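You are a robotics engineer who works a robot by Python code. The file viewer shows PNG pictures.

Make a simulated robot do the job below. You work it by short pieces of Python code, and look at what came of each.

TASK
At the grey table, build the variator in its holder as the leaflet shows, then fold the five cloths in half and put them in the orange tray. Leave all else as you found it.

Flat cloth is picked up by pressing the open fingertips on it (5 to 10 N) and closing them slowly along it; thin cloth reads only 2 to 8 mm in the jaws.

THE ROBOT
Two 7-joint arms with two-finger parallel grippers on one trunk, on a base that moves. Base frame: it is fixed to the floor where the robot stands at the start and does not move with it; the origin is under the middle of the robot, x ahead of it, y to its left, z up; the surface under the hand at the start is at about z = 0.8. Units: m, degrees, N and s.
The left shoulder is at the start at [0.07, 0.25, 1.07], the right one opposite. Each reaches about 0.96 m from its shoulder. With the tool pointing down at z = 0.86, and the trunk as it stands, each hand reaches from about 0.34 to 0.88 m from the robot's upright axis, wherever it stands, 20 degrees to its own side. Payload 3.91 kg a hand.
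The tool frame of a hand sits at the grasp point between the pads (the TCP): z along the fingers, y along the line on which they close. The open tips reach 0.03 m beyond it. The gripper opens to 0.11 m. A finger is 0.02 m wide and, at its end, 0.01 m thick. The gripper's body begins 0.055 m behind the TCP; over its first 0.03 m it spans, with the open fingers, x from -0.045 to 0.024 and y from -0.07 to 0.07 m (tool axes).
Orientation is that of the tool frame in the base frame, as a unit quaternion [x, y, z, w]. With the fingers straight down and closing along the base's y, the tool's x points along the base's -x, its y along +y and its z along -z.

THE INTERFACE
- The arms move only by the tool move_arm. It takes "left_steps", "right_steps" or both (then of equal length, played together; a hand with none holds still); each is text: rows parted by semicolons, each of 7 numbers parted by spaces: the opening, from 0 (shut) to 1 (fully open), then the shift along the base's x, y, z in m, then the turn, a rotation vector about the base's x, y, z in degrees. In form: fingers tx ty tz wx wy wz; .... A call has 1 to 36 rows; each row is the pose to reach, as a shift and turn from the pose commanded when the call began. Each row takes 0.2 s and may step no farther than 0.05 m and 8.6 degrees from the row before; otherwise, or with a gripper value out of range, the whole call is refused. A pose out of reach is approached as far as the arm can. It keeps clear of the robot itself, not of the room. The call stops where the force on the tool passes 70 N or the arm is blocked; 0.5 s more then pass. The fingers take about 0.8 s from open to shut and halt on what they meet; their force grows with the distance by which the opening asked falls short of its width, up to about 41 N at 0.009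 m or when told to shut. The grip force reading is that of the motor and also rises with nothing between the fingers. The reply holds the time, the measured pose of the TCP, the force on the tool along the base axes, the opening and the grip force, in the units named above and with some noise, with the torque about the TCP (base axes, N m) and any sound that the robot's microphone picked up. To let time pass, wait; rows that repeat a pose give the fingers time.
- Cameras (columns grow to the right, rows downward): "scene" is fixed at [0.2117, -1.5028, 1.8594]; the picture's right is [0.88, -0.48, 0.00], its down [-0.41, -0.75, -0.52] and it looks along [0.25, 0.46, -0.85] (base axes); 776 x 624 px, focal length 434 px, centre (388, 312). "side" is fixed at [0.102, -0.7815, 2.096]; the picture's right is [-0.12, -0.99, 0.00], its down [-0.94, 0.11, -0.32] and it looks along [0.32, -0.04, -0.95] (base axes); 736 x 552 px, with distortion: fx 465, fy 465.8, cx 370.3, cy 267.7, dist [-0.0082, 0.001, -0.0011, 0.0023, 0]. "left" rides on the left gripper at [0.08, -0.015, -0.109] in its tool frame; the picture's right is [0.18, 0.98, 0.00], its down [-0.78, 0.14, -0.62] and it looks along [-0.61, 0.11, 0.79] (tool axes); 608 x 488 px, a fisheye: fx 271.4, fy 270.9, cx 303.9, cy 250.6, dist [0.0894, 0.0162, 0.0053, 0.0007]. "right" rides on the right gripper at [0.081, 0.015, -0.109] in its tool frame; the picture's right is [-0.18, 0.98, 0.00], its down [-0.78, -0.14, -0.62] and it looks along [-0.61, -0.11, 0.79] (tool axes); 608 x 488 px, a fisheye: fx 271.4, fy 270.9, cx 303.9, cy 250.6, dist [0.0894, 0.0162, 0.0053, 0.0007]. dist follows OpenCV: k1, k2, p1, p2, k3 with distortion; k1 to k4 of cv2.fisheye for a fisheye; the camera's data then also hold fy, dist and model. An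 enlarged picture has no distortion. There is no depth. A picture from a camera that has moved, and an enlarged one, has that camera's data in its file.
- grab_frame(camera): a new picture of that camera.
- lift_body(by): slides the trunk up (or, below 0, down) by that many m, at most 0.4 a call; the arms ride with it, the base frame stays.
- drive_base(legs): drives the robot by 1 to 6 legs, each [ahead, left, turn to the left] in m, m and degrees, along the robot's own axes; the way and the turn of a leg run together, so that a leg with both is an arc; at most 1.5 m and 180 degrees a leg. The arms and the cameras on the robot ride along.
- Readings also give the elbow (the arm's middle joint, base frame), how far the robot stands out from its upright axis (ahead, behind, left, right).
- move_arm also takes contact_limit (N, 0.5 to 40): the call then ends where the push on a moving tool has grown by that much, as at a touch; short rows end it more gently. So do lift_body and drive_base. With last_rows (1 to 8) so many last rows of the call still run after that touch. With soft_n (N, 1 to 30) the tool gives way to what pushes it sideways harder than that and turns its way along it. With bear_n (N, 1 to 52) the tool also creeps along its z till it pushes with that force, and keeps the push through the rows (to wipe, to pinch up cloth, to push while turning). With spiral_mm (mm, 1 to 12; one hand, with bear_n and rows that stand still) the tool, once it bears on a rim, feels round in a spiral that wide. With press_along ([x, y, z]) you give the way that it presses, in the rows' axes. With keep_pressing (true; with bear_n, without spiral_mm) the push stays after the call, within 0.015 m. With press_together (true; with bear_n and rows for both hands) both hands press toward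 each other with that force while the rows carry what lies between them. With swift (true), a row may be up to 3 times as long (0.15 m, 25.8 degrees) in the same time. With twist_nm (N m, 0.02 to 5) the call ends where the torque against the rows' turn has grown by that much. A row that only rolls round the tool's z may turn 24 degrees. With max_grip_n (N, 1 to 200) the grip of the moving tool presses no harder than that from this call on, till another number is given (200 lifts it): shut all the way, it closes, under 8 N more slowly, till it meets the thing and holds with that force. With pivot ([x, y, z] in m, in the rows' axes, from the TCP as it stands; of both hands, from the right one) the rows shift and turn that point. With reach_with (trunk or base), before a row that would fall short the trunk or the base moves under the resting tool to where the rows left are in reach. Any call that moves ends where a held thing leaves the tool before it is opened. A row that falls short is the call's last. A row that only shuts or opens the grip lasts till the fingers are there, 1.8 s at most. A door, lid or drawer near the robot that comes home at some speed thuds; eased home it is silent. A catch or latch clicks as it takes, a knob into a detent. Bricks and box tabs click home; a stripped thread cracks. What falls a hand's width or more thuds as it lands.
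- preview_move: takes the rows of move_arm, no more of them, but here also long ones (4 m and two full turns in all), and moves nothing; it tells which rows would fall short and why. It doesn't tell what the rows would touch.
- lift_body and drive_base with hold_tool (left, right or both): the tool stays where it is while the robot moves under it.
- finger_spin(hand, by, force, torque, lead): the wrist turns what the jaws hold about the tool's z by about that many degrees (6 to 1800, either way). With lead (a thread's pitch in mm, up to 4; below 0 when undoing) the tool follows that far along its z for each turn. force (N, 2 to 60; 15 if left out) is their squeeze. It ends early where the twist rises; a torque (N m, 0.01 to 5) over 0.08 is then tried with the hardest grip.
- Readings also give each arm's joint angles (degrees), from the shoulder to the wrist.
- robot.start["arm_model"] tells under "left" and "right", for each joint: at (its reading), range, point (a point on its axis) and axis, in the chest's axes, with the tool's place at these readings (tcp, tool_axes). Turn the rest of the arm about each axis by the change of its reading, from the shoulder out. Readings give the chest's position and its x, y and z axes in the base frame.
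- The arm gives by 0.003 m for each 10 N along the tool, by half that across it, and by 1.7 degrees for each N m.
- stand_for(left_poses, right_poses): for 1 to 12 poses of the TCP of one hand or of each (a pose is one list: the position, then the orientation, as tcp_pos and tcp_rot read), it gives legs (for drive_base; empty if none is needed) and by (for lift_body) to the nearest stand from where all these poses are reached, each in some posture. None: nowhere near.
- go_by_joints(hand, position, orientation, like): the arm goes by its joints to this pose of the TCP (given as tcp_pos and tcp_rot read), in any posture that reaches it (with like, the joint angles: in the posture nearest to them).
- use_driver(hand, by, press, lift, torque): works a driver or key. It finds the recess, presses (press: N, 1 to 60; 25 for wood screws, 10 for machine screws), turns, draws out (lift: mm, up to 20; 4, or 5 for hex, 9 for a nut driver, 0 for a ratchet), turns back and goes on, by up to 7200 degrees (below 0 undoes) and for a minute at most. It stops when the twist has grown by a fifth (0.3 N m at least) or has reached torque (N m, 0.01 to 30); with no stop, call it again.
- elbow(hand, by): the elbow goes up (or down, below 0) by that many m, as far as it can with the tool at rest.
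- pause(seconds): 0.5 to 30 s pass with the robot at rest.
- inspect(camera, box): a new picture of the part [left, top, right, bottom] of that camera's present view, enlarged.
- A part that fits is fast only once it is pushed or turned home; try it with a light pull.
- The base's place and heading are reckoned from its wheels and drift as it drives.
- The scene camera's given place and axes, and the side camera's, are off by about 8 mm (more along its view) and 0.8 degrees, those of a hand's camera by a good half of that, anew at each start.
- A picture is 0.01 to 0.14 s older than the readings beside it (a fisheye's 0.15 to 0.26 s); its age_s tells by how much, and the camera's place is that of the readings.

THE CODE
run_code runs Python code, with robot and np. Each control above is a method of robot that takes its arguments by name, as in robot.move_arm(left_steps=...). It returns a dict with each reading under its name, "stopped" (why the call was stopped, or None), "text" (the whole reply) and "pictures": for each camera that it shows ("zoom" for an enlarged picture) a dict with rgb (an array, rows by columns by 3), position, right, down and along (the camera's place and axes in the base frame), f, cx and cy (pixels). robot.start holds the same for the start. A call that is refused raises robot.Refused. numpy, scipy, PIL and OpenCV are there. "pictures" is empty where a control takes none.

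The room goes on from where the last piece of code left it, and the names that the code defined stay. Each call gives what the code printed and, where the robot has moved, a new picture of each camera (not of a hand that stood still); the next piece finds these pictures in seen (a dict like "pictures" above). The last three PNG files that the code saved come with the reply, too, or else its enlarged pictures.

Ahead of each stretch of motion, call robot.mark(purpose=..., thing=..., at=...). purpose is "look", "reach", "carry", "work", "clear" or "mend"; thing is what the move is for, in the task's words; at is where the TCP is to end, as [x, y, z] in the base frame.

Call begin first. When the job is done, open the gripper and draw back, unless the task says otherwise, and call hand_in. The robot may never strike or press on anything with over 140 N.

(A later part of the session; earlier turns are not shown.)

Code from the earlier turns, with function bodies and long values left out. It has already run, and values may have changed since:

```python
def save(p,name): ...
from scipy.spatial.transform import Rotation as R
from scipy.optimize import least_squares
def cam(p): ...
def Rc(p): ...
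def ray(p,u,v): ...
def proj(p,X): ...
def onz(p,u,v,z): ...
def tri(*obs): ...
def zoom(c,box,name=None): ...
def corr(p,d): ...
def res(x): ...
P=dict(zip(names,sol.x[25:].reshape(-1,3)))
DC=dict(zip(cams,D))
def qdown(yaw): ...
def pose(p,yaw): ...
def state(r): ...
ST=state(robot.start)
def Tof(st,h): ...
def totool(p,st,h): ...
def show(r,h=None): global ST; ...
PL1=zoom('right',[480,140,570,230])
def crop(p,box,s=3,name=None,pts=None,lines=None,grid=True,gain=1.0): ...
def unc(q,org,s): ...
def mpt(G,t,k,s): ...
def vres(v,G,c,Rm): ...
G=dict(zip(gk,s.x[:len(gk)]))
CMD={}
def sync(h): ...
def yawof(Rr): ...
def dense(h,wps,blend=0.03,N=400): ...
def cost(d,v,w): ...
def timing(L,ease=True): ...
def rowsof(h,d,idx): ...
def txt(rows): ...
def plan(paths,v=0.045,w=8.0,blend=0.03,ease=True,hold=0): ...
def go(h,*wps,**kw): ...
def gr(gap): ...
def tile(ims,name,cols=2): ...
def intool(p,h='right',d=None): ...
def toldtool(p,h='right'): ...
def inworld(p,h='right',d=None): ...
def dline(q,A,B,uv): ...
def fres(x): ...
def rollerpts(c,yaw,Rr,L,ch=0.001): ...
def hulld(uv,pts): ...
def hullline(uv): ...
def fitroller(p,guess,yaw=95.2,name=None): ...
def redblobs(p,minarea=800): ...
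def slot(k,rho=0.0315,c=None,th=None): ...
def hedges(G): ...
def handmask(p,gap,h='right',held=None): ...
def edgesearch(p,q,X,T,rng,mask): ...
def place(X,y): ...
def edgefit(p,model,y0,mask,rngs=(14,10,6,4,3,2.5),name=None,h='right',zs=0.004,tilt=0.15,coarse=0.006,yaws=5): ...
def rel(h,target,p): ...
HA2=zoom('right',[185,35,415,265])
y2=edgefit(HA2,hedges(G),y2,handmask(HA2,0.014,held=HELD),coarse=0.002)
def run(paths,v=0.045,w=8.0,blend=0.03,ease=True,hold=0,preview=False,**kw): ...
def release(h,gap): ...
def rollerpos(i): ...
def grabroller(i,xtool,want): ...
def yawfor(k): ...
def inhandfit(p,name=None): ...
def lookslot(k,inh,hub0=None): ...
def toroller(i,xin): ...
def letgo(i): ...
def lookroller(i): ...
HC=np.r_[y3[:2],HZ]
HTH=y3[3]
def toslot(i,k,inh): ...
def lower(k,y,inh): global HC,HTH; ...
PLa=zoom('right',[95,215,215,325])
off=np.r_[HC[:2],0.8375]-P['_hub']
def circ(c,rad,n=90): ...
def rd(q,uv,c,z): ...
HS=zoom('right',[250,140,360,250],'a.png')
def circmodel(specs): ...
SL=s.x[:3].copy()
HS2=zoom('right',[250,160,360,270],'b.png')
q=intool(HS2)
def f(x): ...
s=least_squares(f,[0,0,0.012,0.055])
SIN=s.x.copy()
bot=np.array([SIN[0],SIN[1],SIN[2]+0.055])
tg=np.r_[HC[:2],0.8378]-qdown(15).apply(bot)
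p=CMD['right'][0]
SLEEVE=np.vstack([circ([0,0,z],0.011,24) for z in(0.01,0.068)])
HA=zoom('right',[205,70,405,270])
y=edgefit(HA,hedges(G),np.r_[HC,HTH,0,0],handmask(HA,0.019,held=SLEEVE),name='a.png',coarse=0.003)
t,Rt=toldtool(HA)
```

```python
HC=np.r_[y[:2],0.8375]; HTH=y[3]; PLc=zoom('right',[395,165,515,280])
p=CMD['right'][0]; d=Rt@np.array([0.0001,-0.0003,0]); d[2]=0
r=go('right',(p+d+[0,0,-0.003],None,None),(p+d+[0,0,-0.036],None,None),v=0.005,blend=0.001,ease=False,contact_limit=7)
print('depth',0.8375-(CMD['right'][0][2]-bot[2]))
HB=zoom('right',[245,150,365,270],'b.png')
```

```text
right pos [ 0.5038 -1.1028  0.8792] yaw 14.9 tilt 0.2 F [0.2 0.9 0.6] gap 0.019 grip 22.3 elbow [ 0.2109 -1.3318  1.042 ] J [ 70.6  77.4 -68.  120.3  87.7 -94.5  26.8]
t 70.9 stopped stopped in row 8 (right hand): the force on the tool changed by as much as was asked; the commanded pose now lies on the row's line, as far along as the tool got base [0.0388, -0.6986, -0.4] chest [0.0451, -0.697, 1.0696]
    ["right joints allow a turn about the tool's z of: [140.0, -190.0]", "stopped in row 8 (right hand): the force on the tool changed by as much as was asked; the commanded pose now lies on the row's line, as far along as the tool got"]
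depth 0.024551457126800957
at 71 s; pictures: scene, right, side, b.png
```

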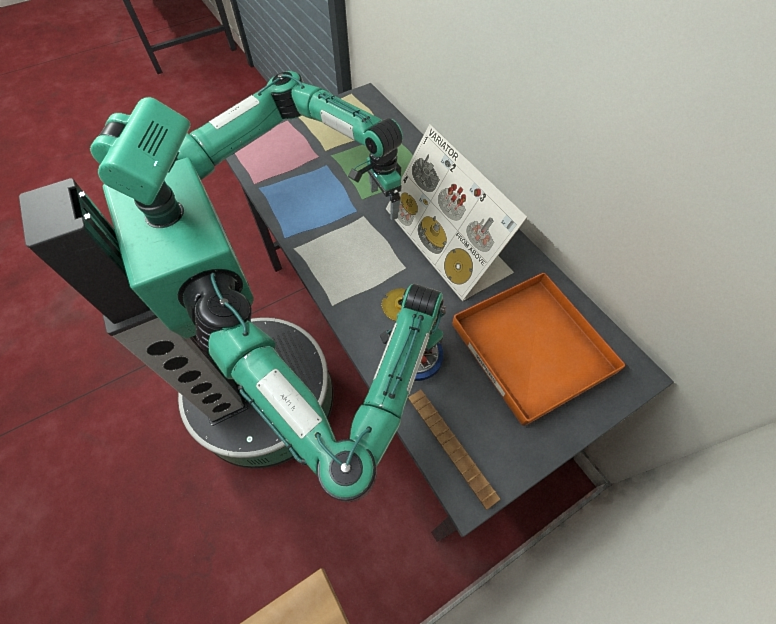

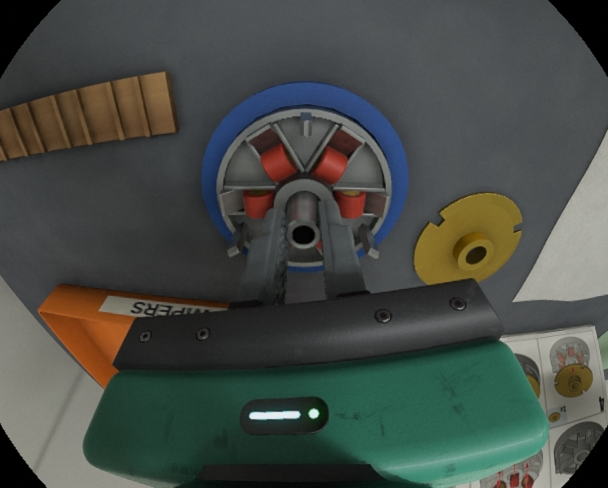

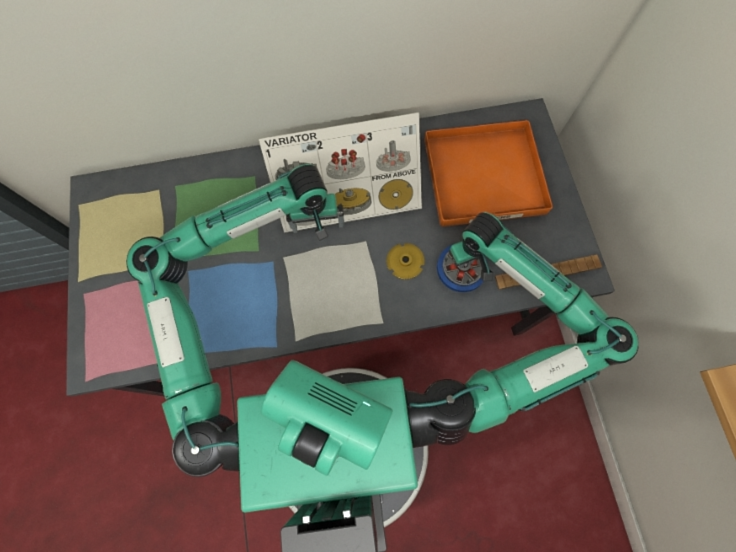

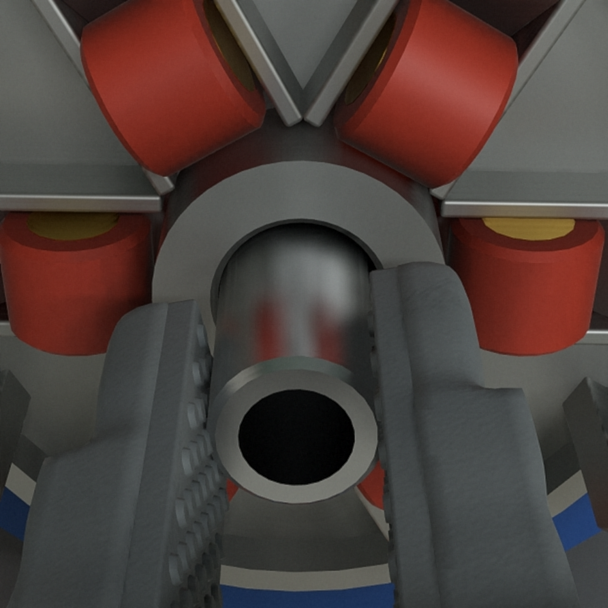

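```python
q=inworld(HA2); c=y2[:3]
for dep in(0.02,0.022,0.024,0.026,0.028,0.03): print(dep,proj(q,c-[0,0,dep])*1.6)
qa=inworld(PLa); qb=inworld(PL1)
na=[((109,161),1),((85,185),1),((152,193),0),((131,212),0),((550,284),1),((569,318),1),((512,291),0),((527,319),0),((304,459),1),((348,470),1),((309,439),0),((345,448),0)]
nb=[((143,277),1),((116,309),1),((165,291),0),((142,316),0),((461,218),1),((465,245),1),((423,242),0),((428,264),0),((186,490),1),((219,484),1),((198,466),0),((224,463),0)]
def notchpts(c,th,Rp,rn,hw,outer):
    o=[]
    for j in range(3):
        a=np.radians(th+120*j); e=np.array([np.cos(a),np.sin(a),0]); t=np.array([-e[1],e[0],0])
        for s_ in(1,-1): o.append(c+e*(np.sqrt(Rp**2-hw**2) if outer else rn)+s_*hw*t)
    return np.array(o)
def f(x):
    th,Rp,rn,hw,hh,rb,rh=x[3:10]; o=[]
    for q,N,bore,c in((qa,na,[(259,350),(290,329),(358,374),(325,394)],x[:3]),(qb,nb,[(251,375),(310,329),(328,343),(272,390)],x[:3]+x[10:13])):
        for uv,ou in N:
            d=proj(q,notchpts(c,th,Rp,rn,hw,ou))-uv; o+=list(d[np.argmin(np.linalg.norm(d,axis=1))])
        o+=[(rd(q,uv,c,c[2]+hh)-rb)/0.0003 for uv in bore]
    o+=[(rd(qa,uv,x[:3],x[2]+hh)-rh)/0.0003 for uv in[(275,304),(393,380),(340,322)]]
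    o+=[(x[2]-0.8035)/0.001]+list(x[10:13]/0.001)
    return np.array(o)
s=least_squares(f,[0.547,-0.944,0.804,2,0.056,0.047,0.005,0.012,0.0105,0.018,0,0,0],loss='soft_l1',x_scale=[.001]*3+[1]+[.001]*9); print(s.x*1000,np.sqrt(np.mean(s.fun**2)))
PC=s.x[:3].copy(); PTH,Rp,rn,hw,hh,rb,rh=s.x[3:10]
def pedges():
    X,T,W=circmodel([(rb,hh,36,0,360),(rh,hh,48,0,360)]+[(Rp,0,36,120*j+8,120*j+115) for j in range(3)]); X=list(X);T=list(T);W=list(W)
    for j in range(3):
        a=np.radians(120*j); e=np.array([np.cos(a),np.sin(a),0]); t=np.array([-e[1],e[0],0])
        for s_ in(1,-1):
            for r_ in np.linspace(rn+0.0015,Rp-0.0015,6): X.append(e*r_+s_*hw*t);T.append(e);W.append(1.5)
        for u in np.linspace(-hw+0.0015,hw-0.0015,4): X.append(e*rn+u*t);T.append(t);W.append(1)
    return np.array(X),np.array(T),np.array(W)
yp=edgefit(PLc,pedges(),np.r_[PC,PTH,0,0],np.zeros((608,608),np.uint8),name='a.png',coarse=0.003)
```

```text
0.02 [[473.8542 577.2342]]
0.022 [[474.1734 573.4438]]
0.024 [[474.4864 569.7267]]
0.026 [[474.7934 566.0809]]
0.028 [[475.0946 562.5042]]
0.03 [[475.3901 558.9947]]
[ 546.7764 -943.9978  804.0566 1751.2468   55.6949   45.8524    4.8787   12.2869   10.5314   17.9644    0.247     1.1355    0.2498] 1.4080105045193905
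fit [ 0.5473 -0.9436  0.8041  1.7264  0.2404 -0.4668] n 225 med 0.19
at 71 s; pictures: a.png
```

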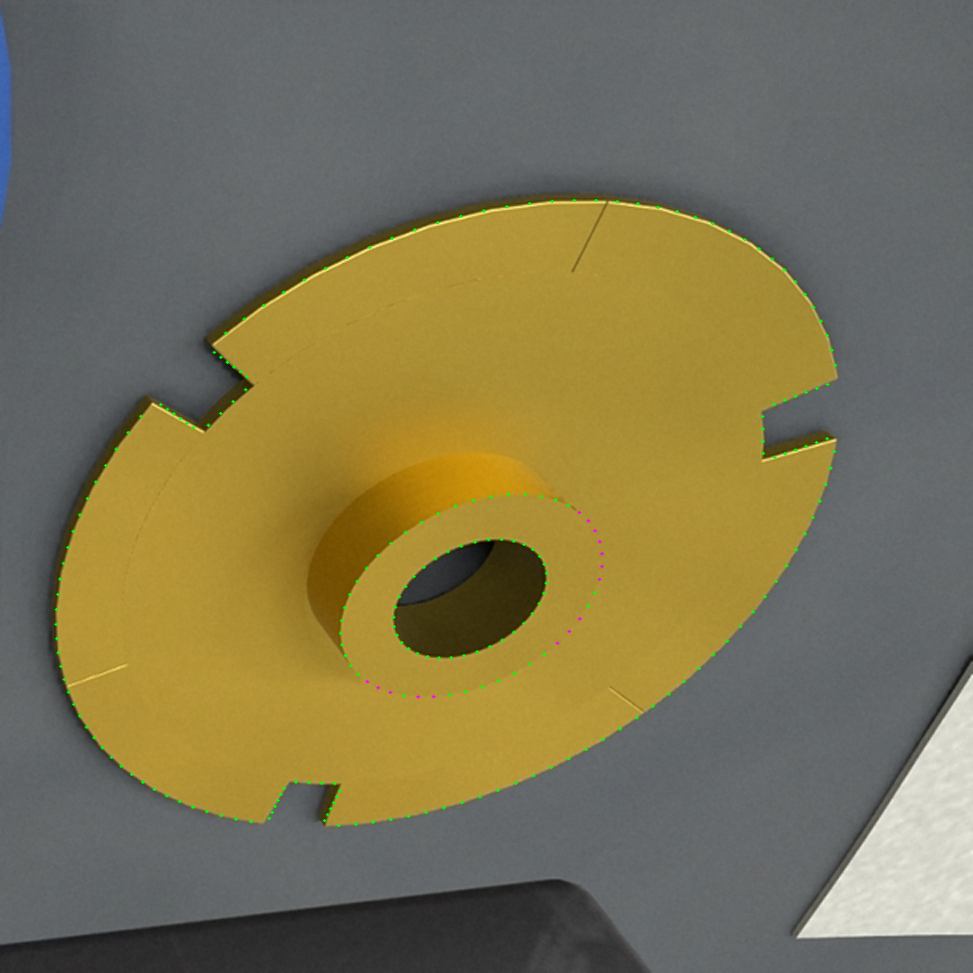

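```python
PC=yp[:3].copy(); PTH=yp[3]
robot.mark(purpose='clear',thing='sleeve',at=list(CMD['right'][0]+[0,0,0.04]))
r=release('right',0.03)
p=CMD['right'][0]; tg=PC+[0,0,0.0325]
robot.mark(purpose='reach',thing='ramp plate',at=list(tg))
path=[([p[0],p[1],0.90],None,gr(0.036)),([p[0],p[1],0.925],None,None),([tg[0],tg[1],0.91],2,gr(0.056)),(tg+[0,0,0.005],None,None),(tg,None,None)]
go('right',*path,v=0.04,blend=[0,0.02,0.035,0],preview=True)
r=go('right',*path,v=0.04,blend=[0,0.02,0.035,0],hold=2)
HP=zoom('right',[175,105,435,325])
yp=edgefit(HP,pedges(),np.r_[PC,PTH,0,0],handmask(HP,0.056),name='a.png',coarse=0.003)
t,Rt=toldtool(HP); print('plate in tool',Rt.T@(yp[:3]-t))
zoom('side',[430,235,495,298],'b.png');
```

```text
right pos [ 0.5043 -1.1024  0.8789] yaw 14.9 tilt 0.1 F [0.1 0.1 0.2] gap 0.03 grip 0.1 elbow [ 0.2119 -1.332   1.042 ] J [ 70.6  77.3 -68.  120.2  87.7 -94.6  26.8]
t 71.5 stopped None base [0.0388, -0.6986, -0.4] chest [0.0453, -0.6971, 1.0696]
    ["right joints allow a turn about the tool's z of: [140.0, -190.0]"]
8 rows; every row is in reach
right pos [ 0.5477 -0.9431  0.8369] yaw 2.3 tilt 0.0 F [0.2 0.3 0.1] gap 0.056 grip 0.1 elbow [ 0.35   -1.255   0.9881] J [ 69.6  53.3 -71.8 117.4  79.8 -96.9  59.1]
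t 73.6 stopped None base [0.0388, -0.6986, -0.4] chest [0.0456, -0.6965, 1.0706]
    ["right joints allow a turn about the tool's z of: [110.0, -230.0]"]
fit [ 0.5474 -0.9437  0.803   1.7031  0.3011 -0.5775] n 195 med 0.20
plate in tool [ 0.0011 -0.001   0.0337]
at 74 s; pictures: scene, right, side, a.png, b.png
```

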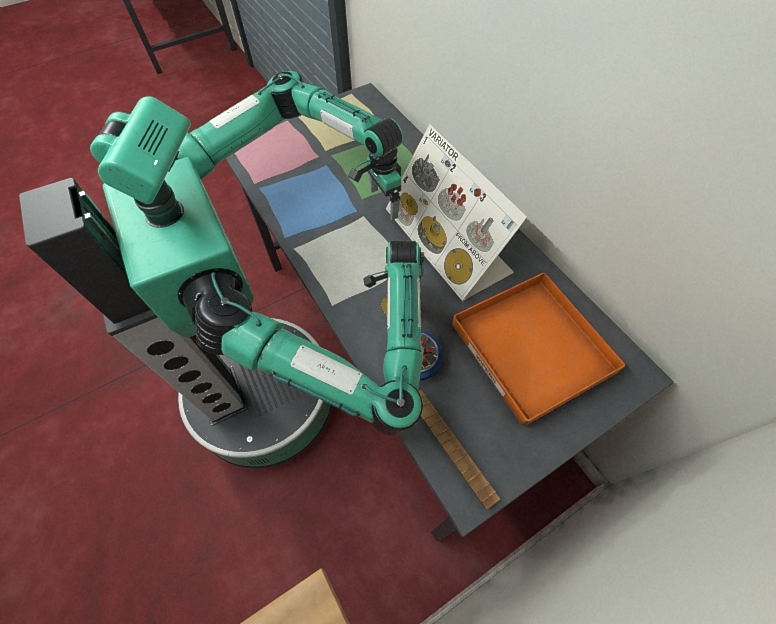

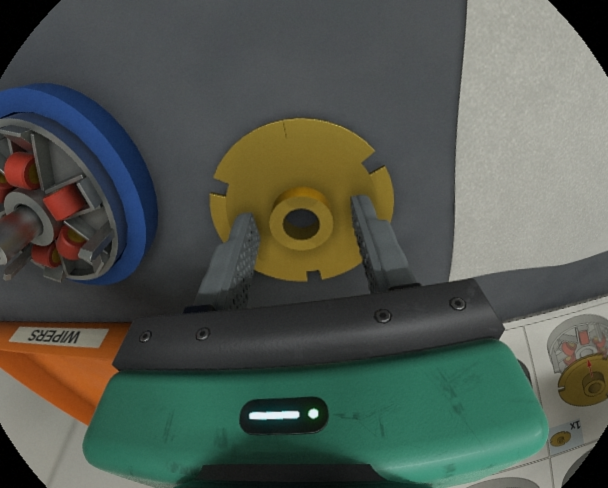

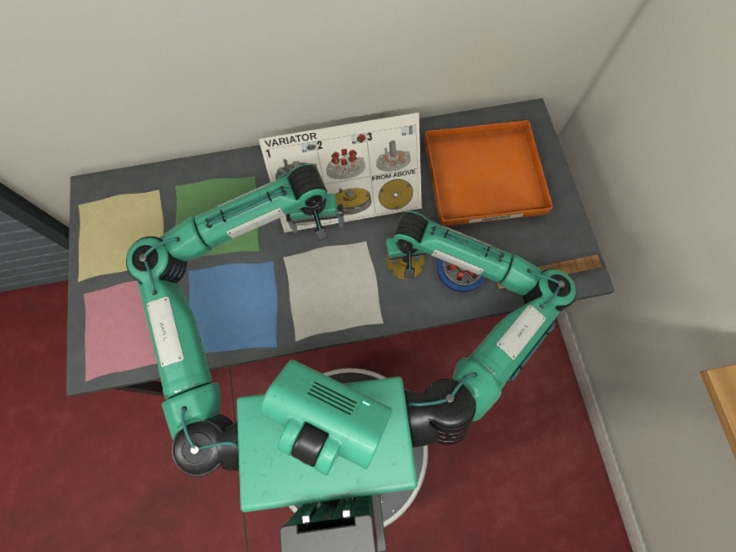

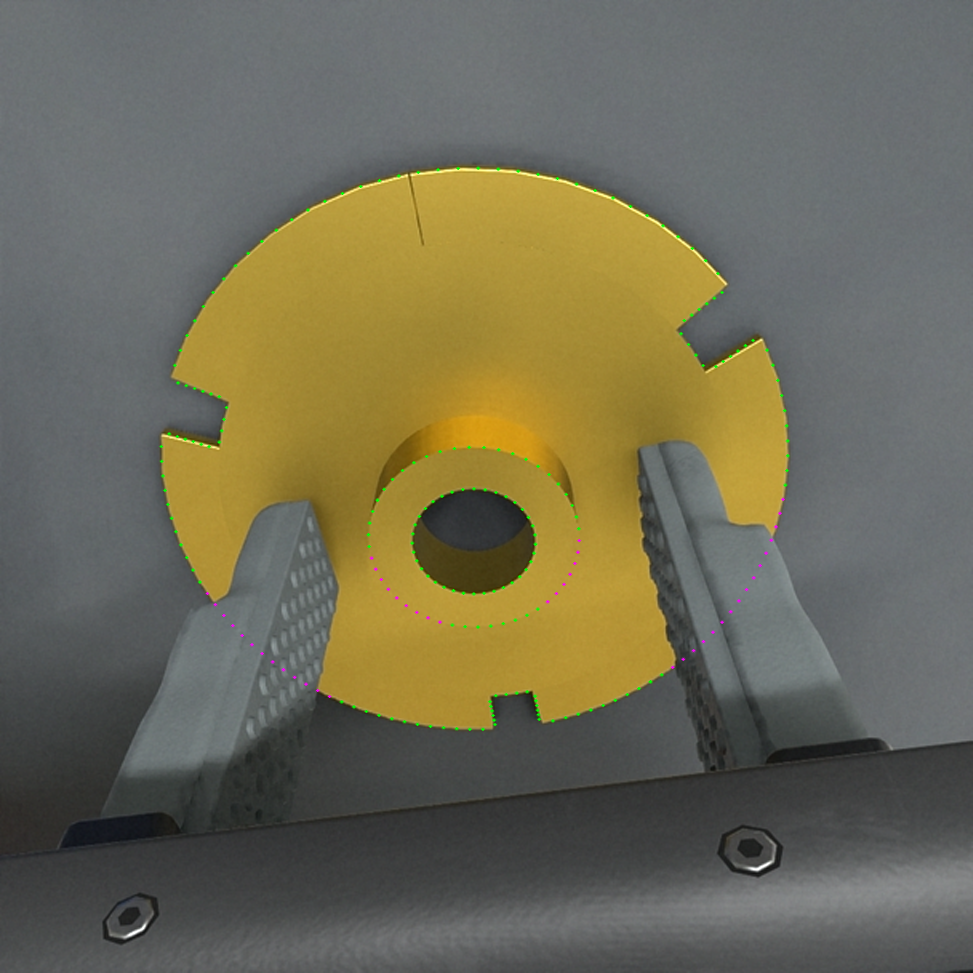

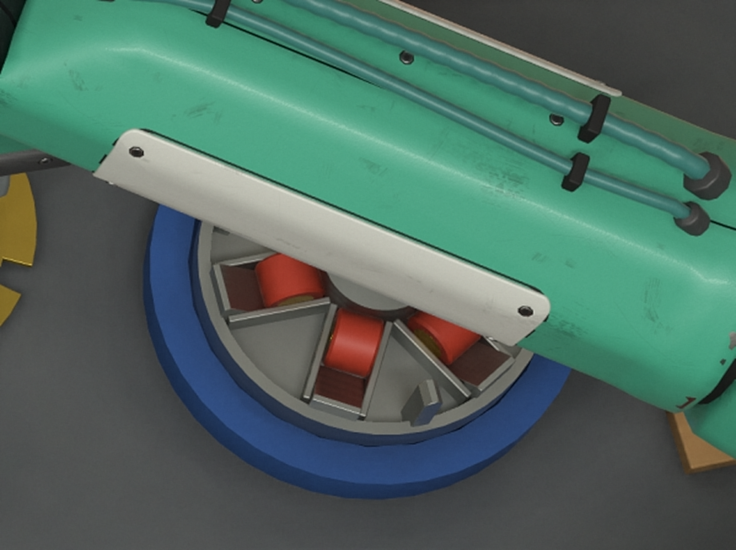

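```python
zoom('right',[0,130,150,310],'b.png')
p=CMD['right'][0]+Rt@np.array([0.0011,-0.001,0.0021])
r=go('right',(p,None,gr(0.046)),(p,None,0.0),ease=False,hold=2,max_grip_n=30)
HP=zoom('right',[185,105,425,305])
yp=edgefit(HP,pedges(),np.r_[yp[:4],0,0],handmask(HP,0.036),name='a.png',coarse=0.002)
t,Rt=toldtool(HP); PIN=Rt.T@(yp[:3]-t); PREL=yp[3]-yawof(R.from_matrix(Rt)); print('plate in tool',PIN,PREL)
```

```text
right pos [ 0.5461 -0.9444  0.8348] yaw 1.8 tilt 0.3 F [ 1.7 -0.1  0. ] gap 0.0355 grip 24.5 elbow [ 0.3479 -1.2569  0.988 ] J [ 69.3  53.7 -71.7 117.8  79.5 -96.5  59.5]
t 75.1 stopped None base [0.0388, -0.6986, -0.4] chest [0.0458, -0.6966, 1.0706]
    ["right joints allow a turn about the tool's z of: [110.0, -230.0]"]
fit [ 0.5468 -0.944   0.8035  1.6376  0.2995 -0.4952] n 183 med 0.20
plate in tool [ 0.0003 -0.0001  0.0314] -0.20046169033154015
at 75 s; pictures: scene, right, side, b.png, a.png
```

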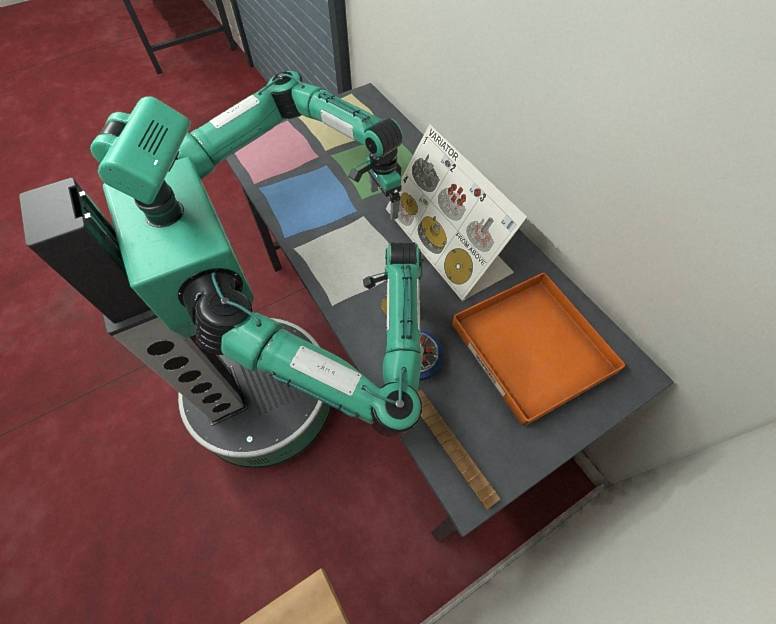

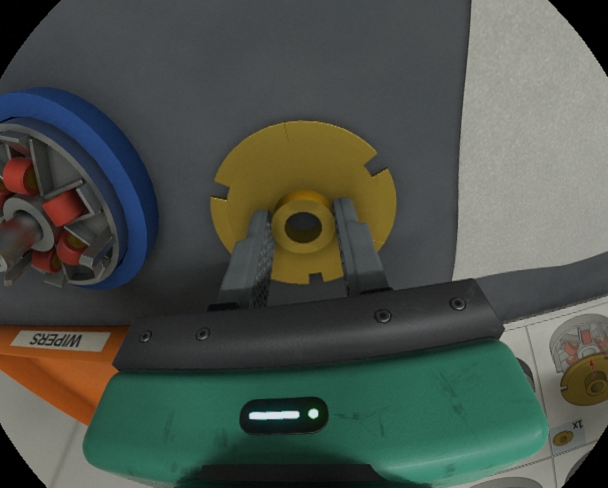

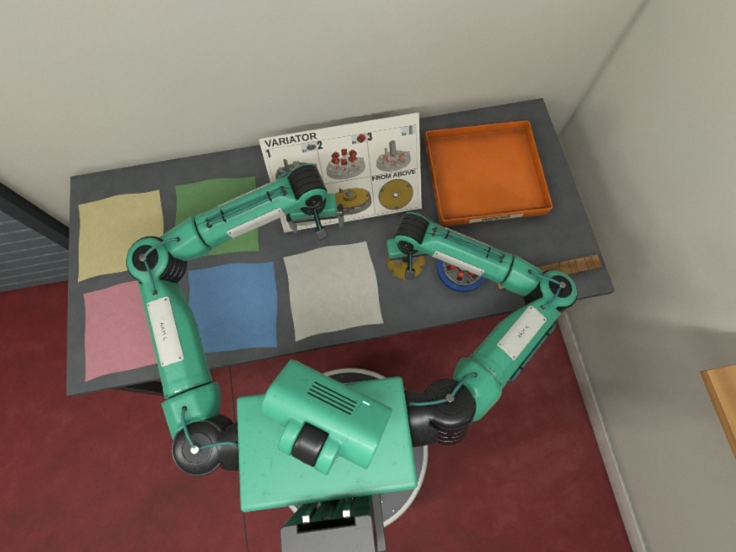

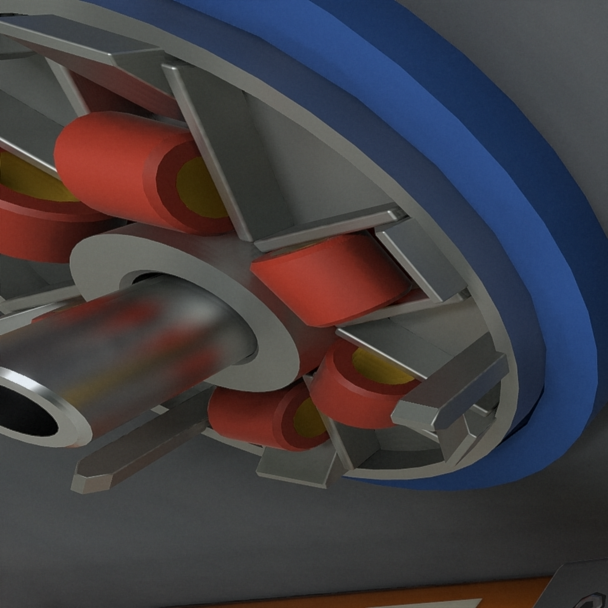

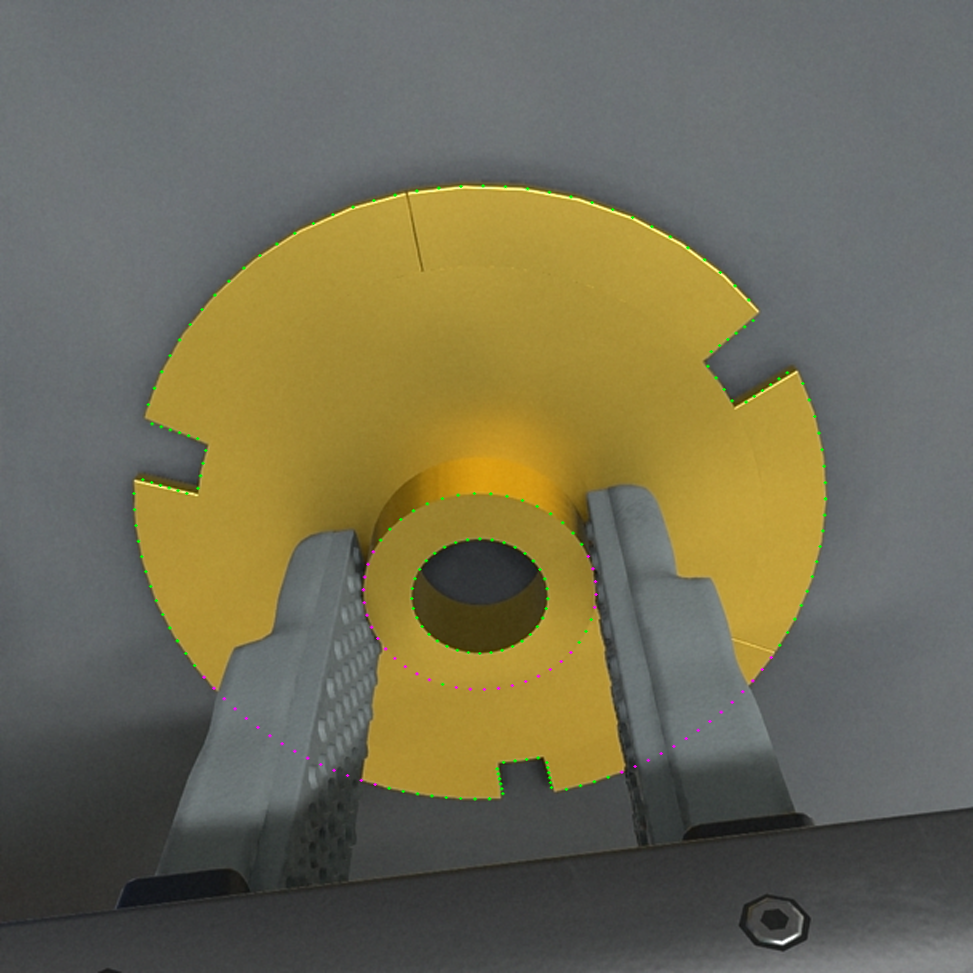

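```python
yaw=HTH+30-PREL; tg=np.r_[HC[:2],0.8685+0.003+0.004]-qdown(yaw).apply(PIN); p=CMD['right'][0]; print(yaw,tg)
robot.mark(purpose='carry',thing='ramp plate',at=[tg[0],tg[1],0.8745])
r=go('right',([p[0],p[1],0.93],None,None),([tg[0],tg[1],0.935],yaw,None),(tg,None,None),v=0.035,blend=[0.03,0.016],hold=2)
HA=zoom('right',[185,65,425,305])
yp=edgefit(HA,pedges(),np.r_[toldtool(HA)[0]+toldtool(HA)[1]@PIN,yaw+PREL,0,0],handmask(HA,0.036),coarse=0.001)
t,Rt=toldtool(HA); PIN=Rt.T@(yp[:3]-t); print('plate in tool',PIN,yp[3]-yawof(R.from_matrix(Rt)))
PLATE=np.vstack([circ(PIN+[0,0,z],Rp+0.0008,60) for z in(0,0.003)])
y=edgefit(HA,hedges(G),np.r_[HC,HTH,0,0],handmask(HA,0.036,held=PLATE),name='a.png',coarse=0,rngs=(4,3,2.5),zs=0.0005,yaws=0.3)
print('hub in tool',Rt.T@(y[:3]+[0,0,0.031]-t))
HB=zoom('right',[265,185,345,265],'b.png')
```

```text
64.12954080222133 [ 0.504  -1.1018  0.9069]
right pos [ 0.5045 -1.1019  0.9066] yaw 64.2 tilt 0.2 F [ 0.2  0.1 -2.3] gap 0.0355 grip 24.3 elbow [ 0.2159 -1.3311  1.0431] J [ 71.2  76.7 -64.  120.   90.  -98.6 -22. ]
t 78.2 stopped None base [0.0388, -0.6986, -0.4] chest [0.0451, -0.6972, 1.0695]
    ["right joints allow a turn about the tool's z of: [190.0, -150.0]"]
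fit [ 0.5046 -1.1016  0.8753 63.9507  0.3062  0.0008] n 197 med 0.25
plate in tool [0.0002 0.0001 0.0314] -0.21032555335993663
fit [ 0.5039 -1.102   0.8366 33.9588  0.0002 -0.0006] n 71 med 0.18
hub in tool [0.0009 0.0005 0.0391]
at 78 s; pictures: scene, right, side, a.png, b.png
```

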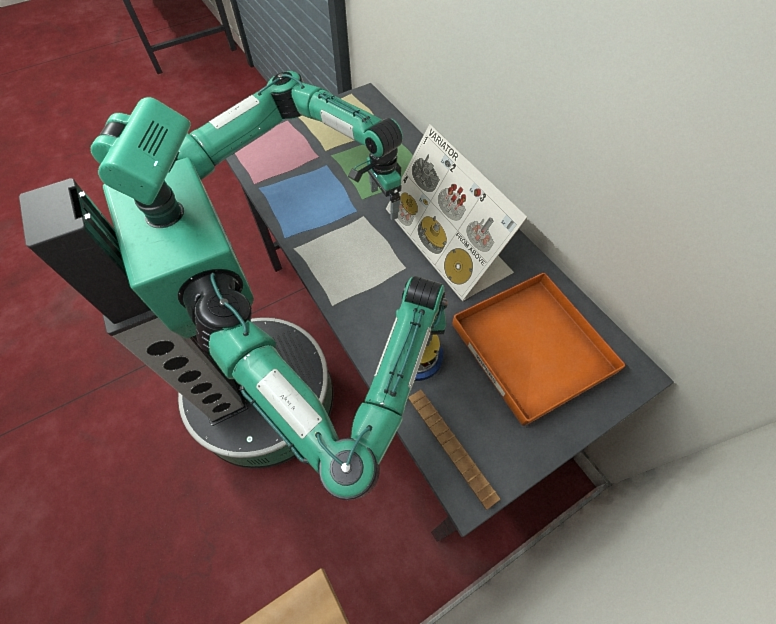

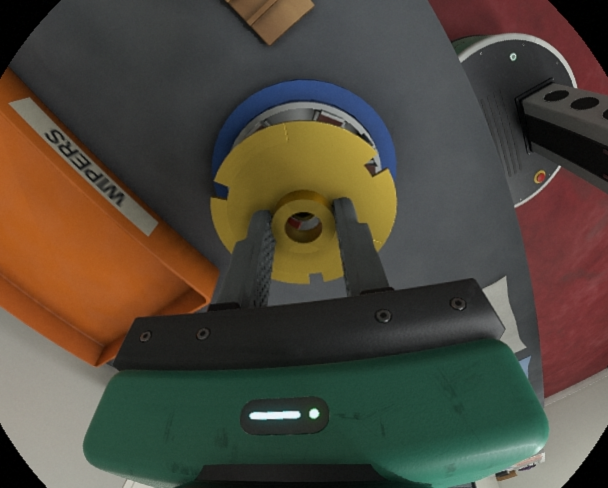

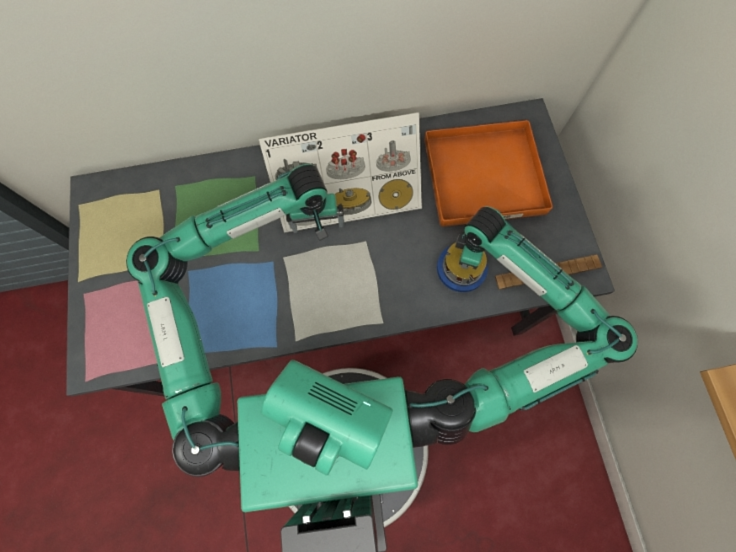

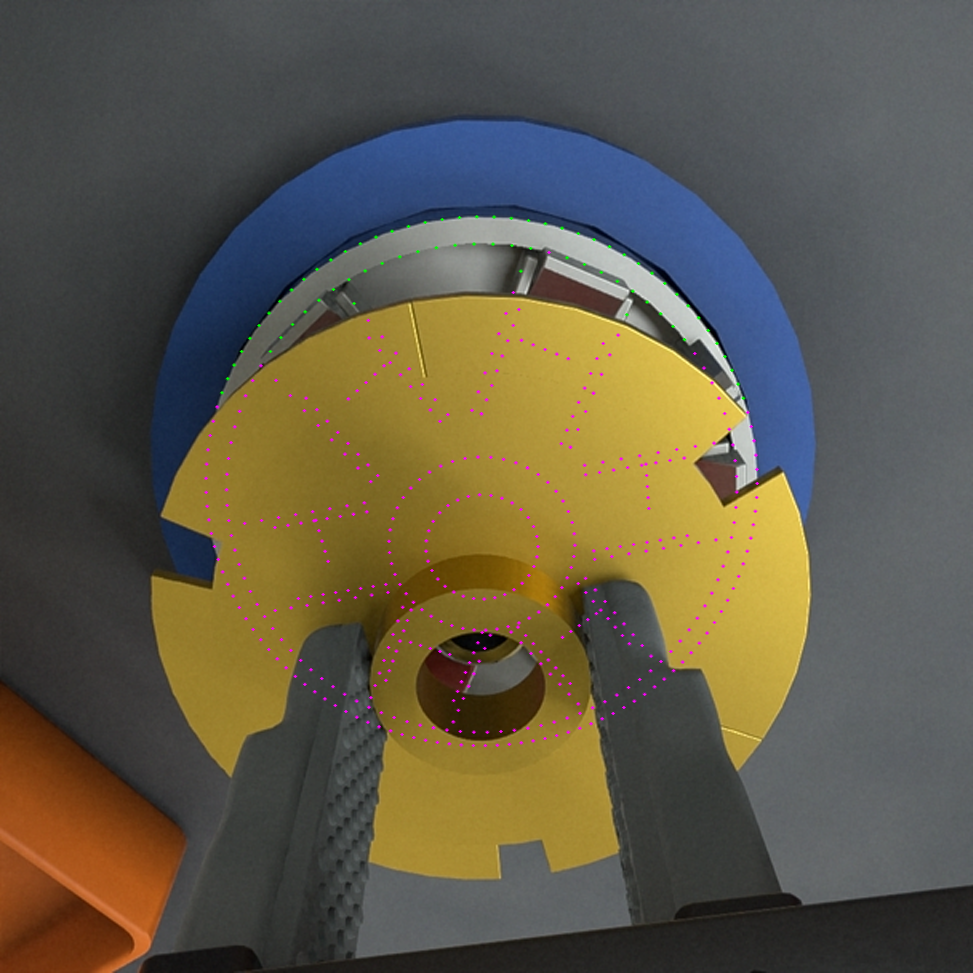

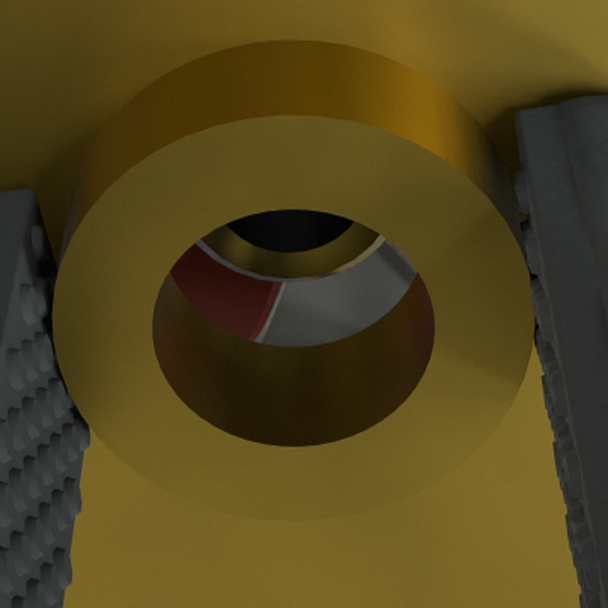

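```python
q=intool(HB)
s=least_squares(lambda c:[(rd(q,uv,np.r_[c,0],0.0385)-0.0064)*1000 for uv in[(229,224),(292,252),(353,220),(258,245),(326,244)]],[0,0]); print('sleeve in tool',s.x,s.fun)
d=Rt@np.r_[(s.x+[0.0009,0.0005])/2-PIN[:2],0]; d[2]=0; print(d); p=CMD['right'][0]
r=go('right',(p+d+[0,0,-0.002],None,None),(np.r_[(p+d)[:2],0.8715],None,None),v=0.005,blend=0.001,ease=False,contact_limit=8)
print('plate underside',CMD['right'][0][2]-0.0344)
HA=zoom('right',[185,75,425,315],'a.png')
```

```text
sleeve in tool [0.002  0.0001] [-0.1028  0.0939 -0.1463 -0.0135  0.0688]
[-0.0008 -0.001   0.    ]
right pos [ 0.5033 -1.1027  0.8738] yaw 64.1 tilt 0.2 F [ 0.5 -0.9  3.3] gap 0.0355 grip 24.7 elbow [ 0.21   -1.3319  1.0371] J [ 67.6  77.3 -65.6 120.3  86.9 -94.3 -22.4]
t 80.2 stopped None base [0.0388, -0.6986, -0.4] chest [0.0447, -0.697, 1.0696]
    ["right joints allow a turn about the tool's z of: [190.0, -150.0]"]
plate underside 0.8394
at 80 s; pictures: scene, right, side, a.png
```

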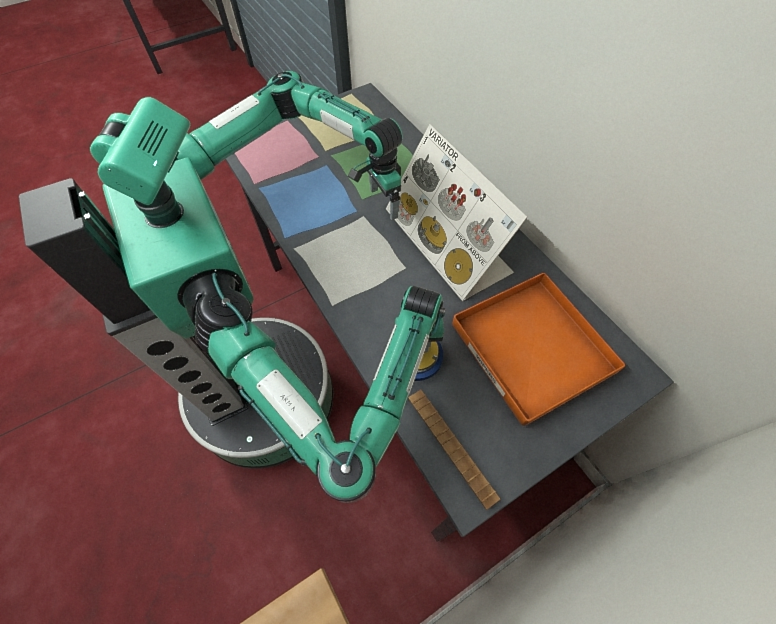

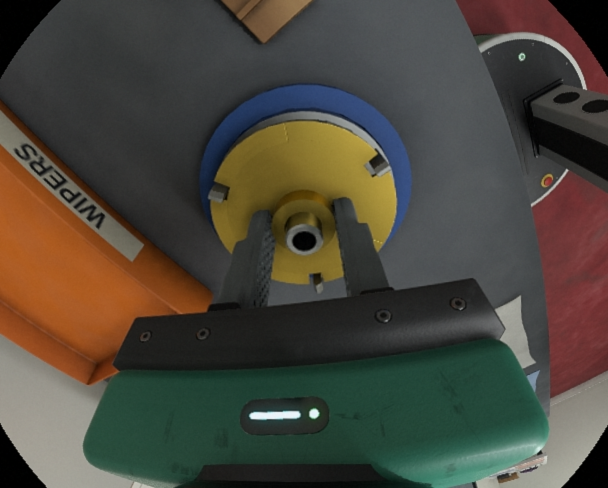

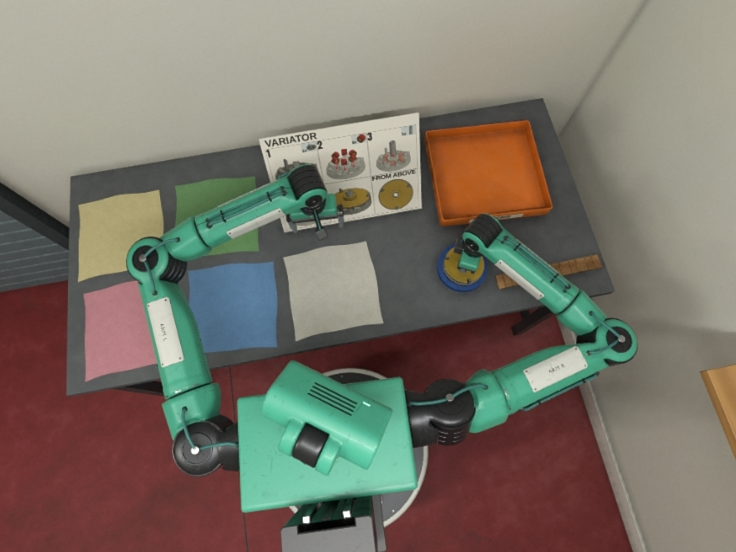

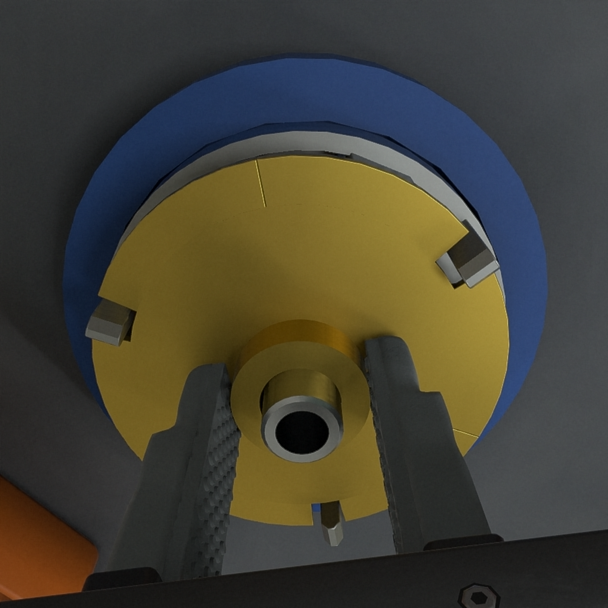

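```python
Ga=zoom('scene',[335,110,425,225]); Gb=zoom('side',[270,160,360,250])
t,Rt=Tof(ST,'left'); t=t-off*0
def boxl(x0,x1,y0,y1,z0,z1):
    c=np.array([[x,y,z] for x in(x0,x1) for y in(y0,y1) for z in(z0,z1)]); return [c[[i,j]] for i in range(8) for j in range(i+1,8) if bin(i^j).count('1')==1]
L=boxl(-0.045,0.024,-0.07,0.07,-0.085,-0.055)+boxl(0.065,0.11,-0.035,0.005,-0.14,-0.1)+boxl(-0.01,0.01,0.055,0.065,-0.05,0.03)+boxl(-0.01,0.01,-0.065,-0.055,-0.05,0.03)
for p,c,n in((Ga,'scene','a.png'),(Gb,'side','b.png')):
    q=corr(p,DC[c]); crop(p,[0,0,p['rgb'].shape[1],p['rgb'].shape[0]],1.3,n,gain=1.3,lines=[proj(q,t-off+l@Rt.T) for l in L])
zoom('scene',[90,150,300,420],'c.png');
```

```text
at 80 s; pictures: a.png, b.png, c.png
```

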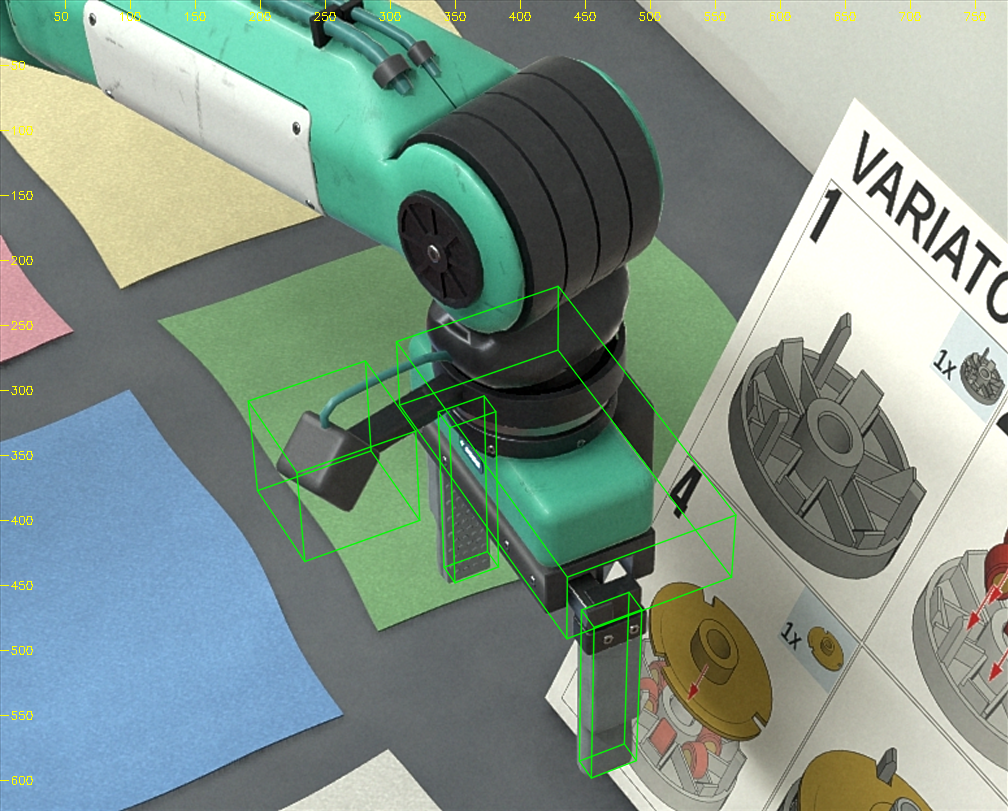

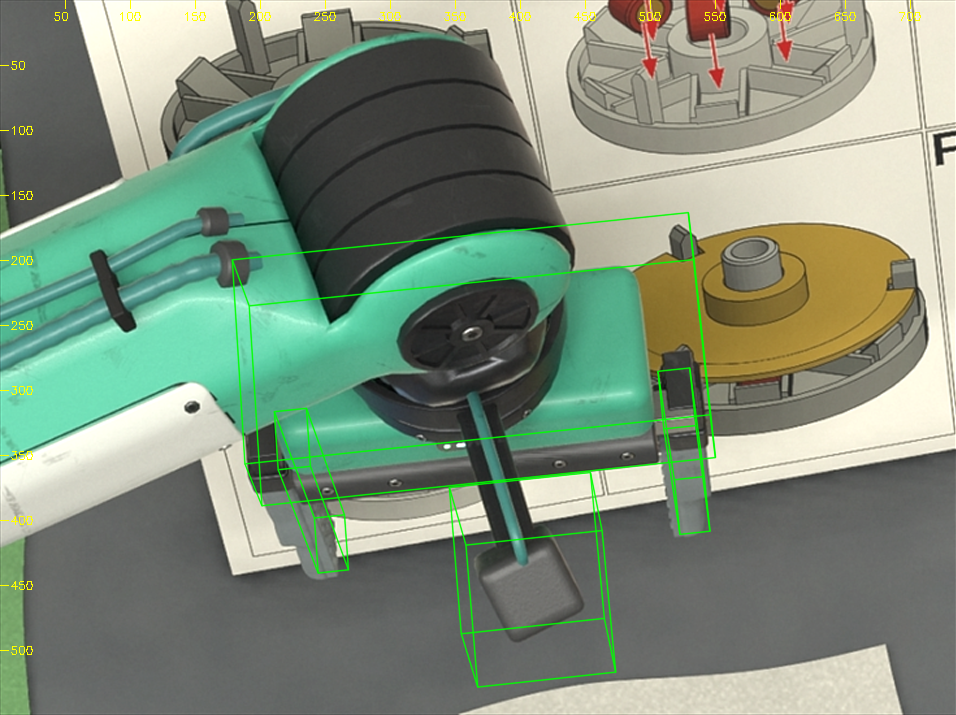

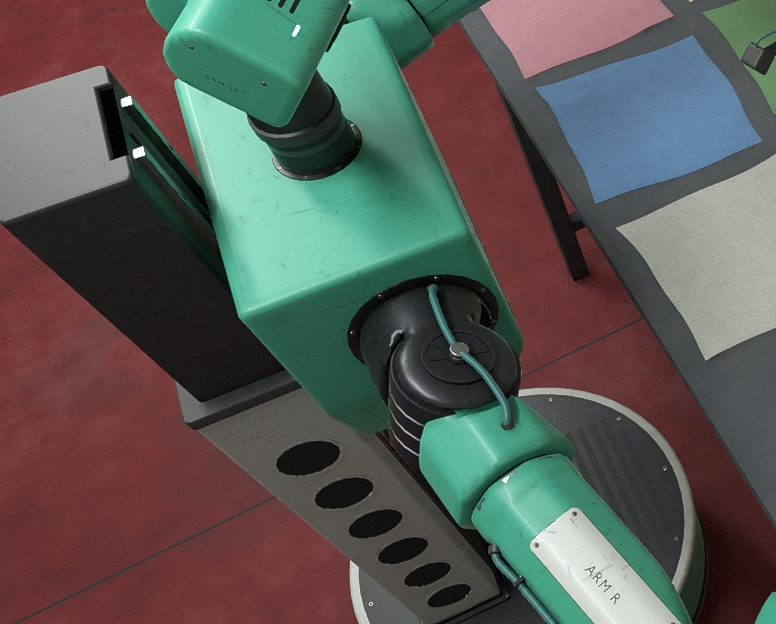

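```python
robot.mark(purpose='clear',thing='ramp plate',at=list(CMD['right'][0]+[0,0,0.05]))
r=release('right',0.05); sync('left')
HS_=0.095
def midline(C):
    """C: NL,FL,FR,NR -> centre, yaw"""
    C=np.array(C)[:,:2]; l=(C[0]+C[1])/2; r_=(C[2]+C[3])/2; d=l-r_
    return (l+r_)/2,np.degrees(np.arctan2(-d[0],d[1]))
def pair(c,yaw,z,tilt=0,hs=None):
    hs=HS_ if hs is None else hs
    a=np.radians(yaw); u=np.array([-np.sin(a),np.cos(a),0]); c=np.r_[c[:2],z]; T=R.from_rotvec(-u*np.radians(tilt))
    return {'left':(c+hs*u,T*qdown(yaw-90)),'right':(c-hs*u,T*qdown(yaw+90))}
def corners(n): return np.array([P[n+s] for s in('NL','FL','FR','NR')])
c,yw=midline(corners('w')+off); print(c,yw)
Q=pair(c,yw,0.845); pr=CMD['right'][0]; pl=CMD['left'][0]; g=gr(0.05)
paths={'right':[([pr[0],pr[1],0.925],None,None),(Q['right'][0]+[0,0,0.08],Q['right'][1],g),(Q['right'][0],None,None)],
       'left':[(pl+(Q['left'][0]+[0,0,0.08]-pl)*0.25,-20,0.85),(Q['left'][0]+[0,0,0.08],Q['left'][1],g),(Q['left'][0],None,None)]}
robot.mark(purpose='reach',thing='white cloth',at=list(Q['right'][0]))
run(paths,blend=[0.02,0.04],preview=True)
print(pair(c,0,0.9,30)['left'][1].apply([0,0,1]))
```

```text
right pos [ 0.5039 -1.1025  0.8735] yaw 64.2 tilt 0.3 F [0.2 0.3 0.1] gap 0.0496 grip 0.1 elbow [ 0.211  -1.3322  1.0371] J [ 67.7  77.2 -65.6 120.1  87.1 -94.4 -22.5]
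t 81.2 stopped None base [0.0388, -0.6986, -0.4] chest [0.0449, -0.6971, 1.0695]
    ["right joints allow a turn about the tool's z of: [190.0, -150.0]"]
[ 0.4846 -0.7224] 4.9052167113148
14 rows; every row is in reach
[ 0.5    0.    -0.866]
at 81 s; pictures: scene, right, side
```

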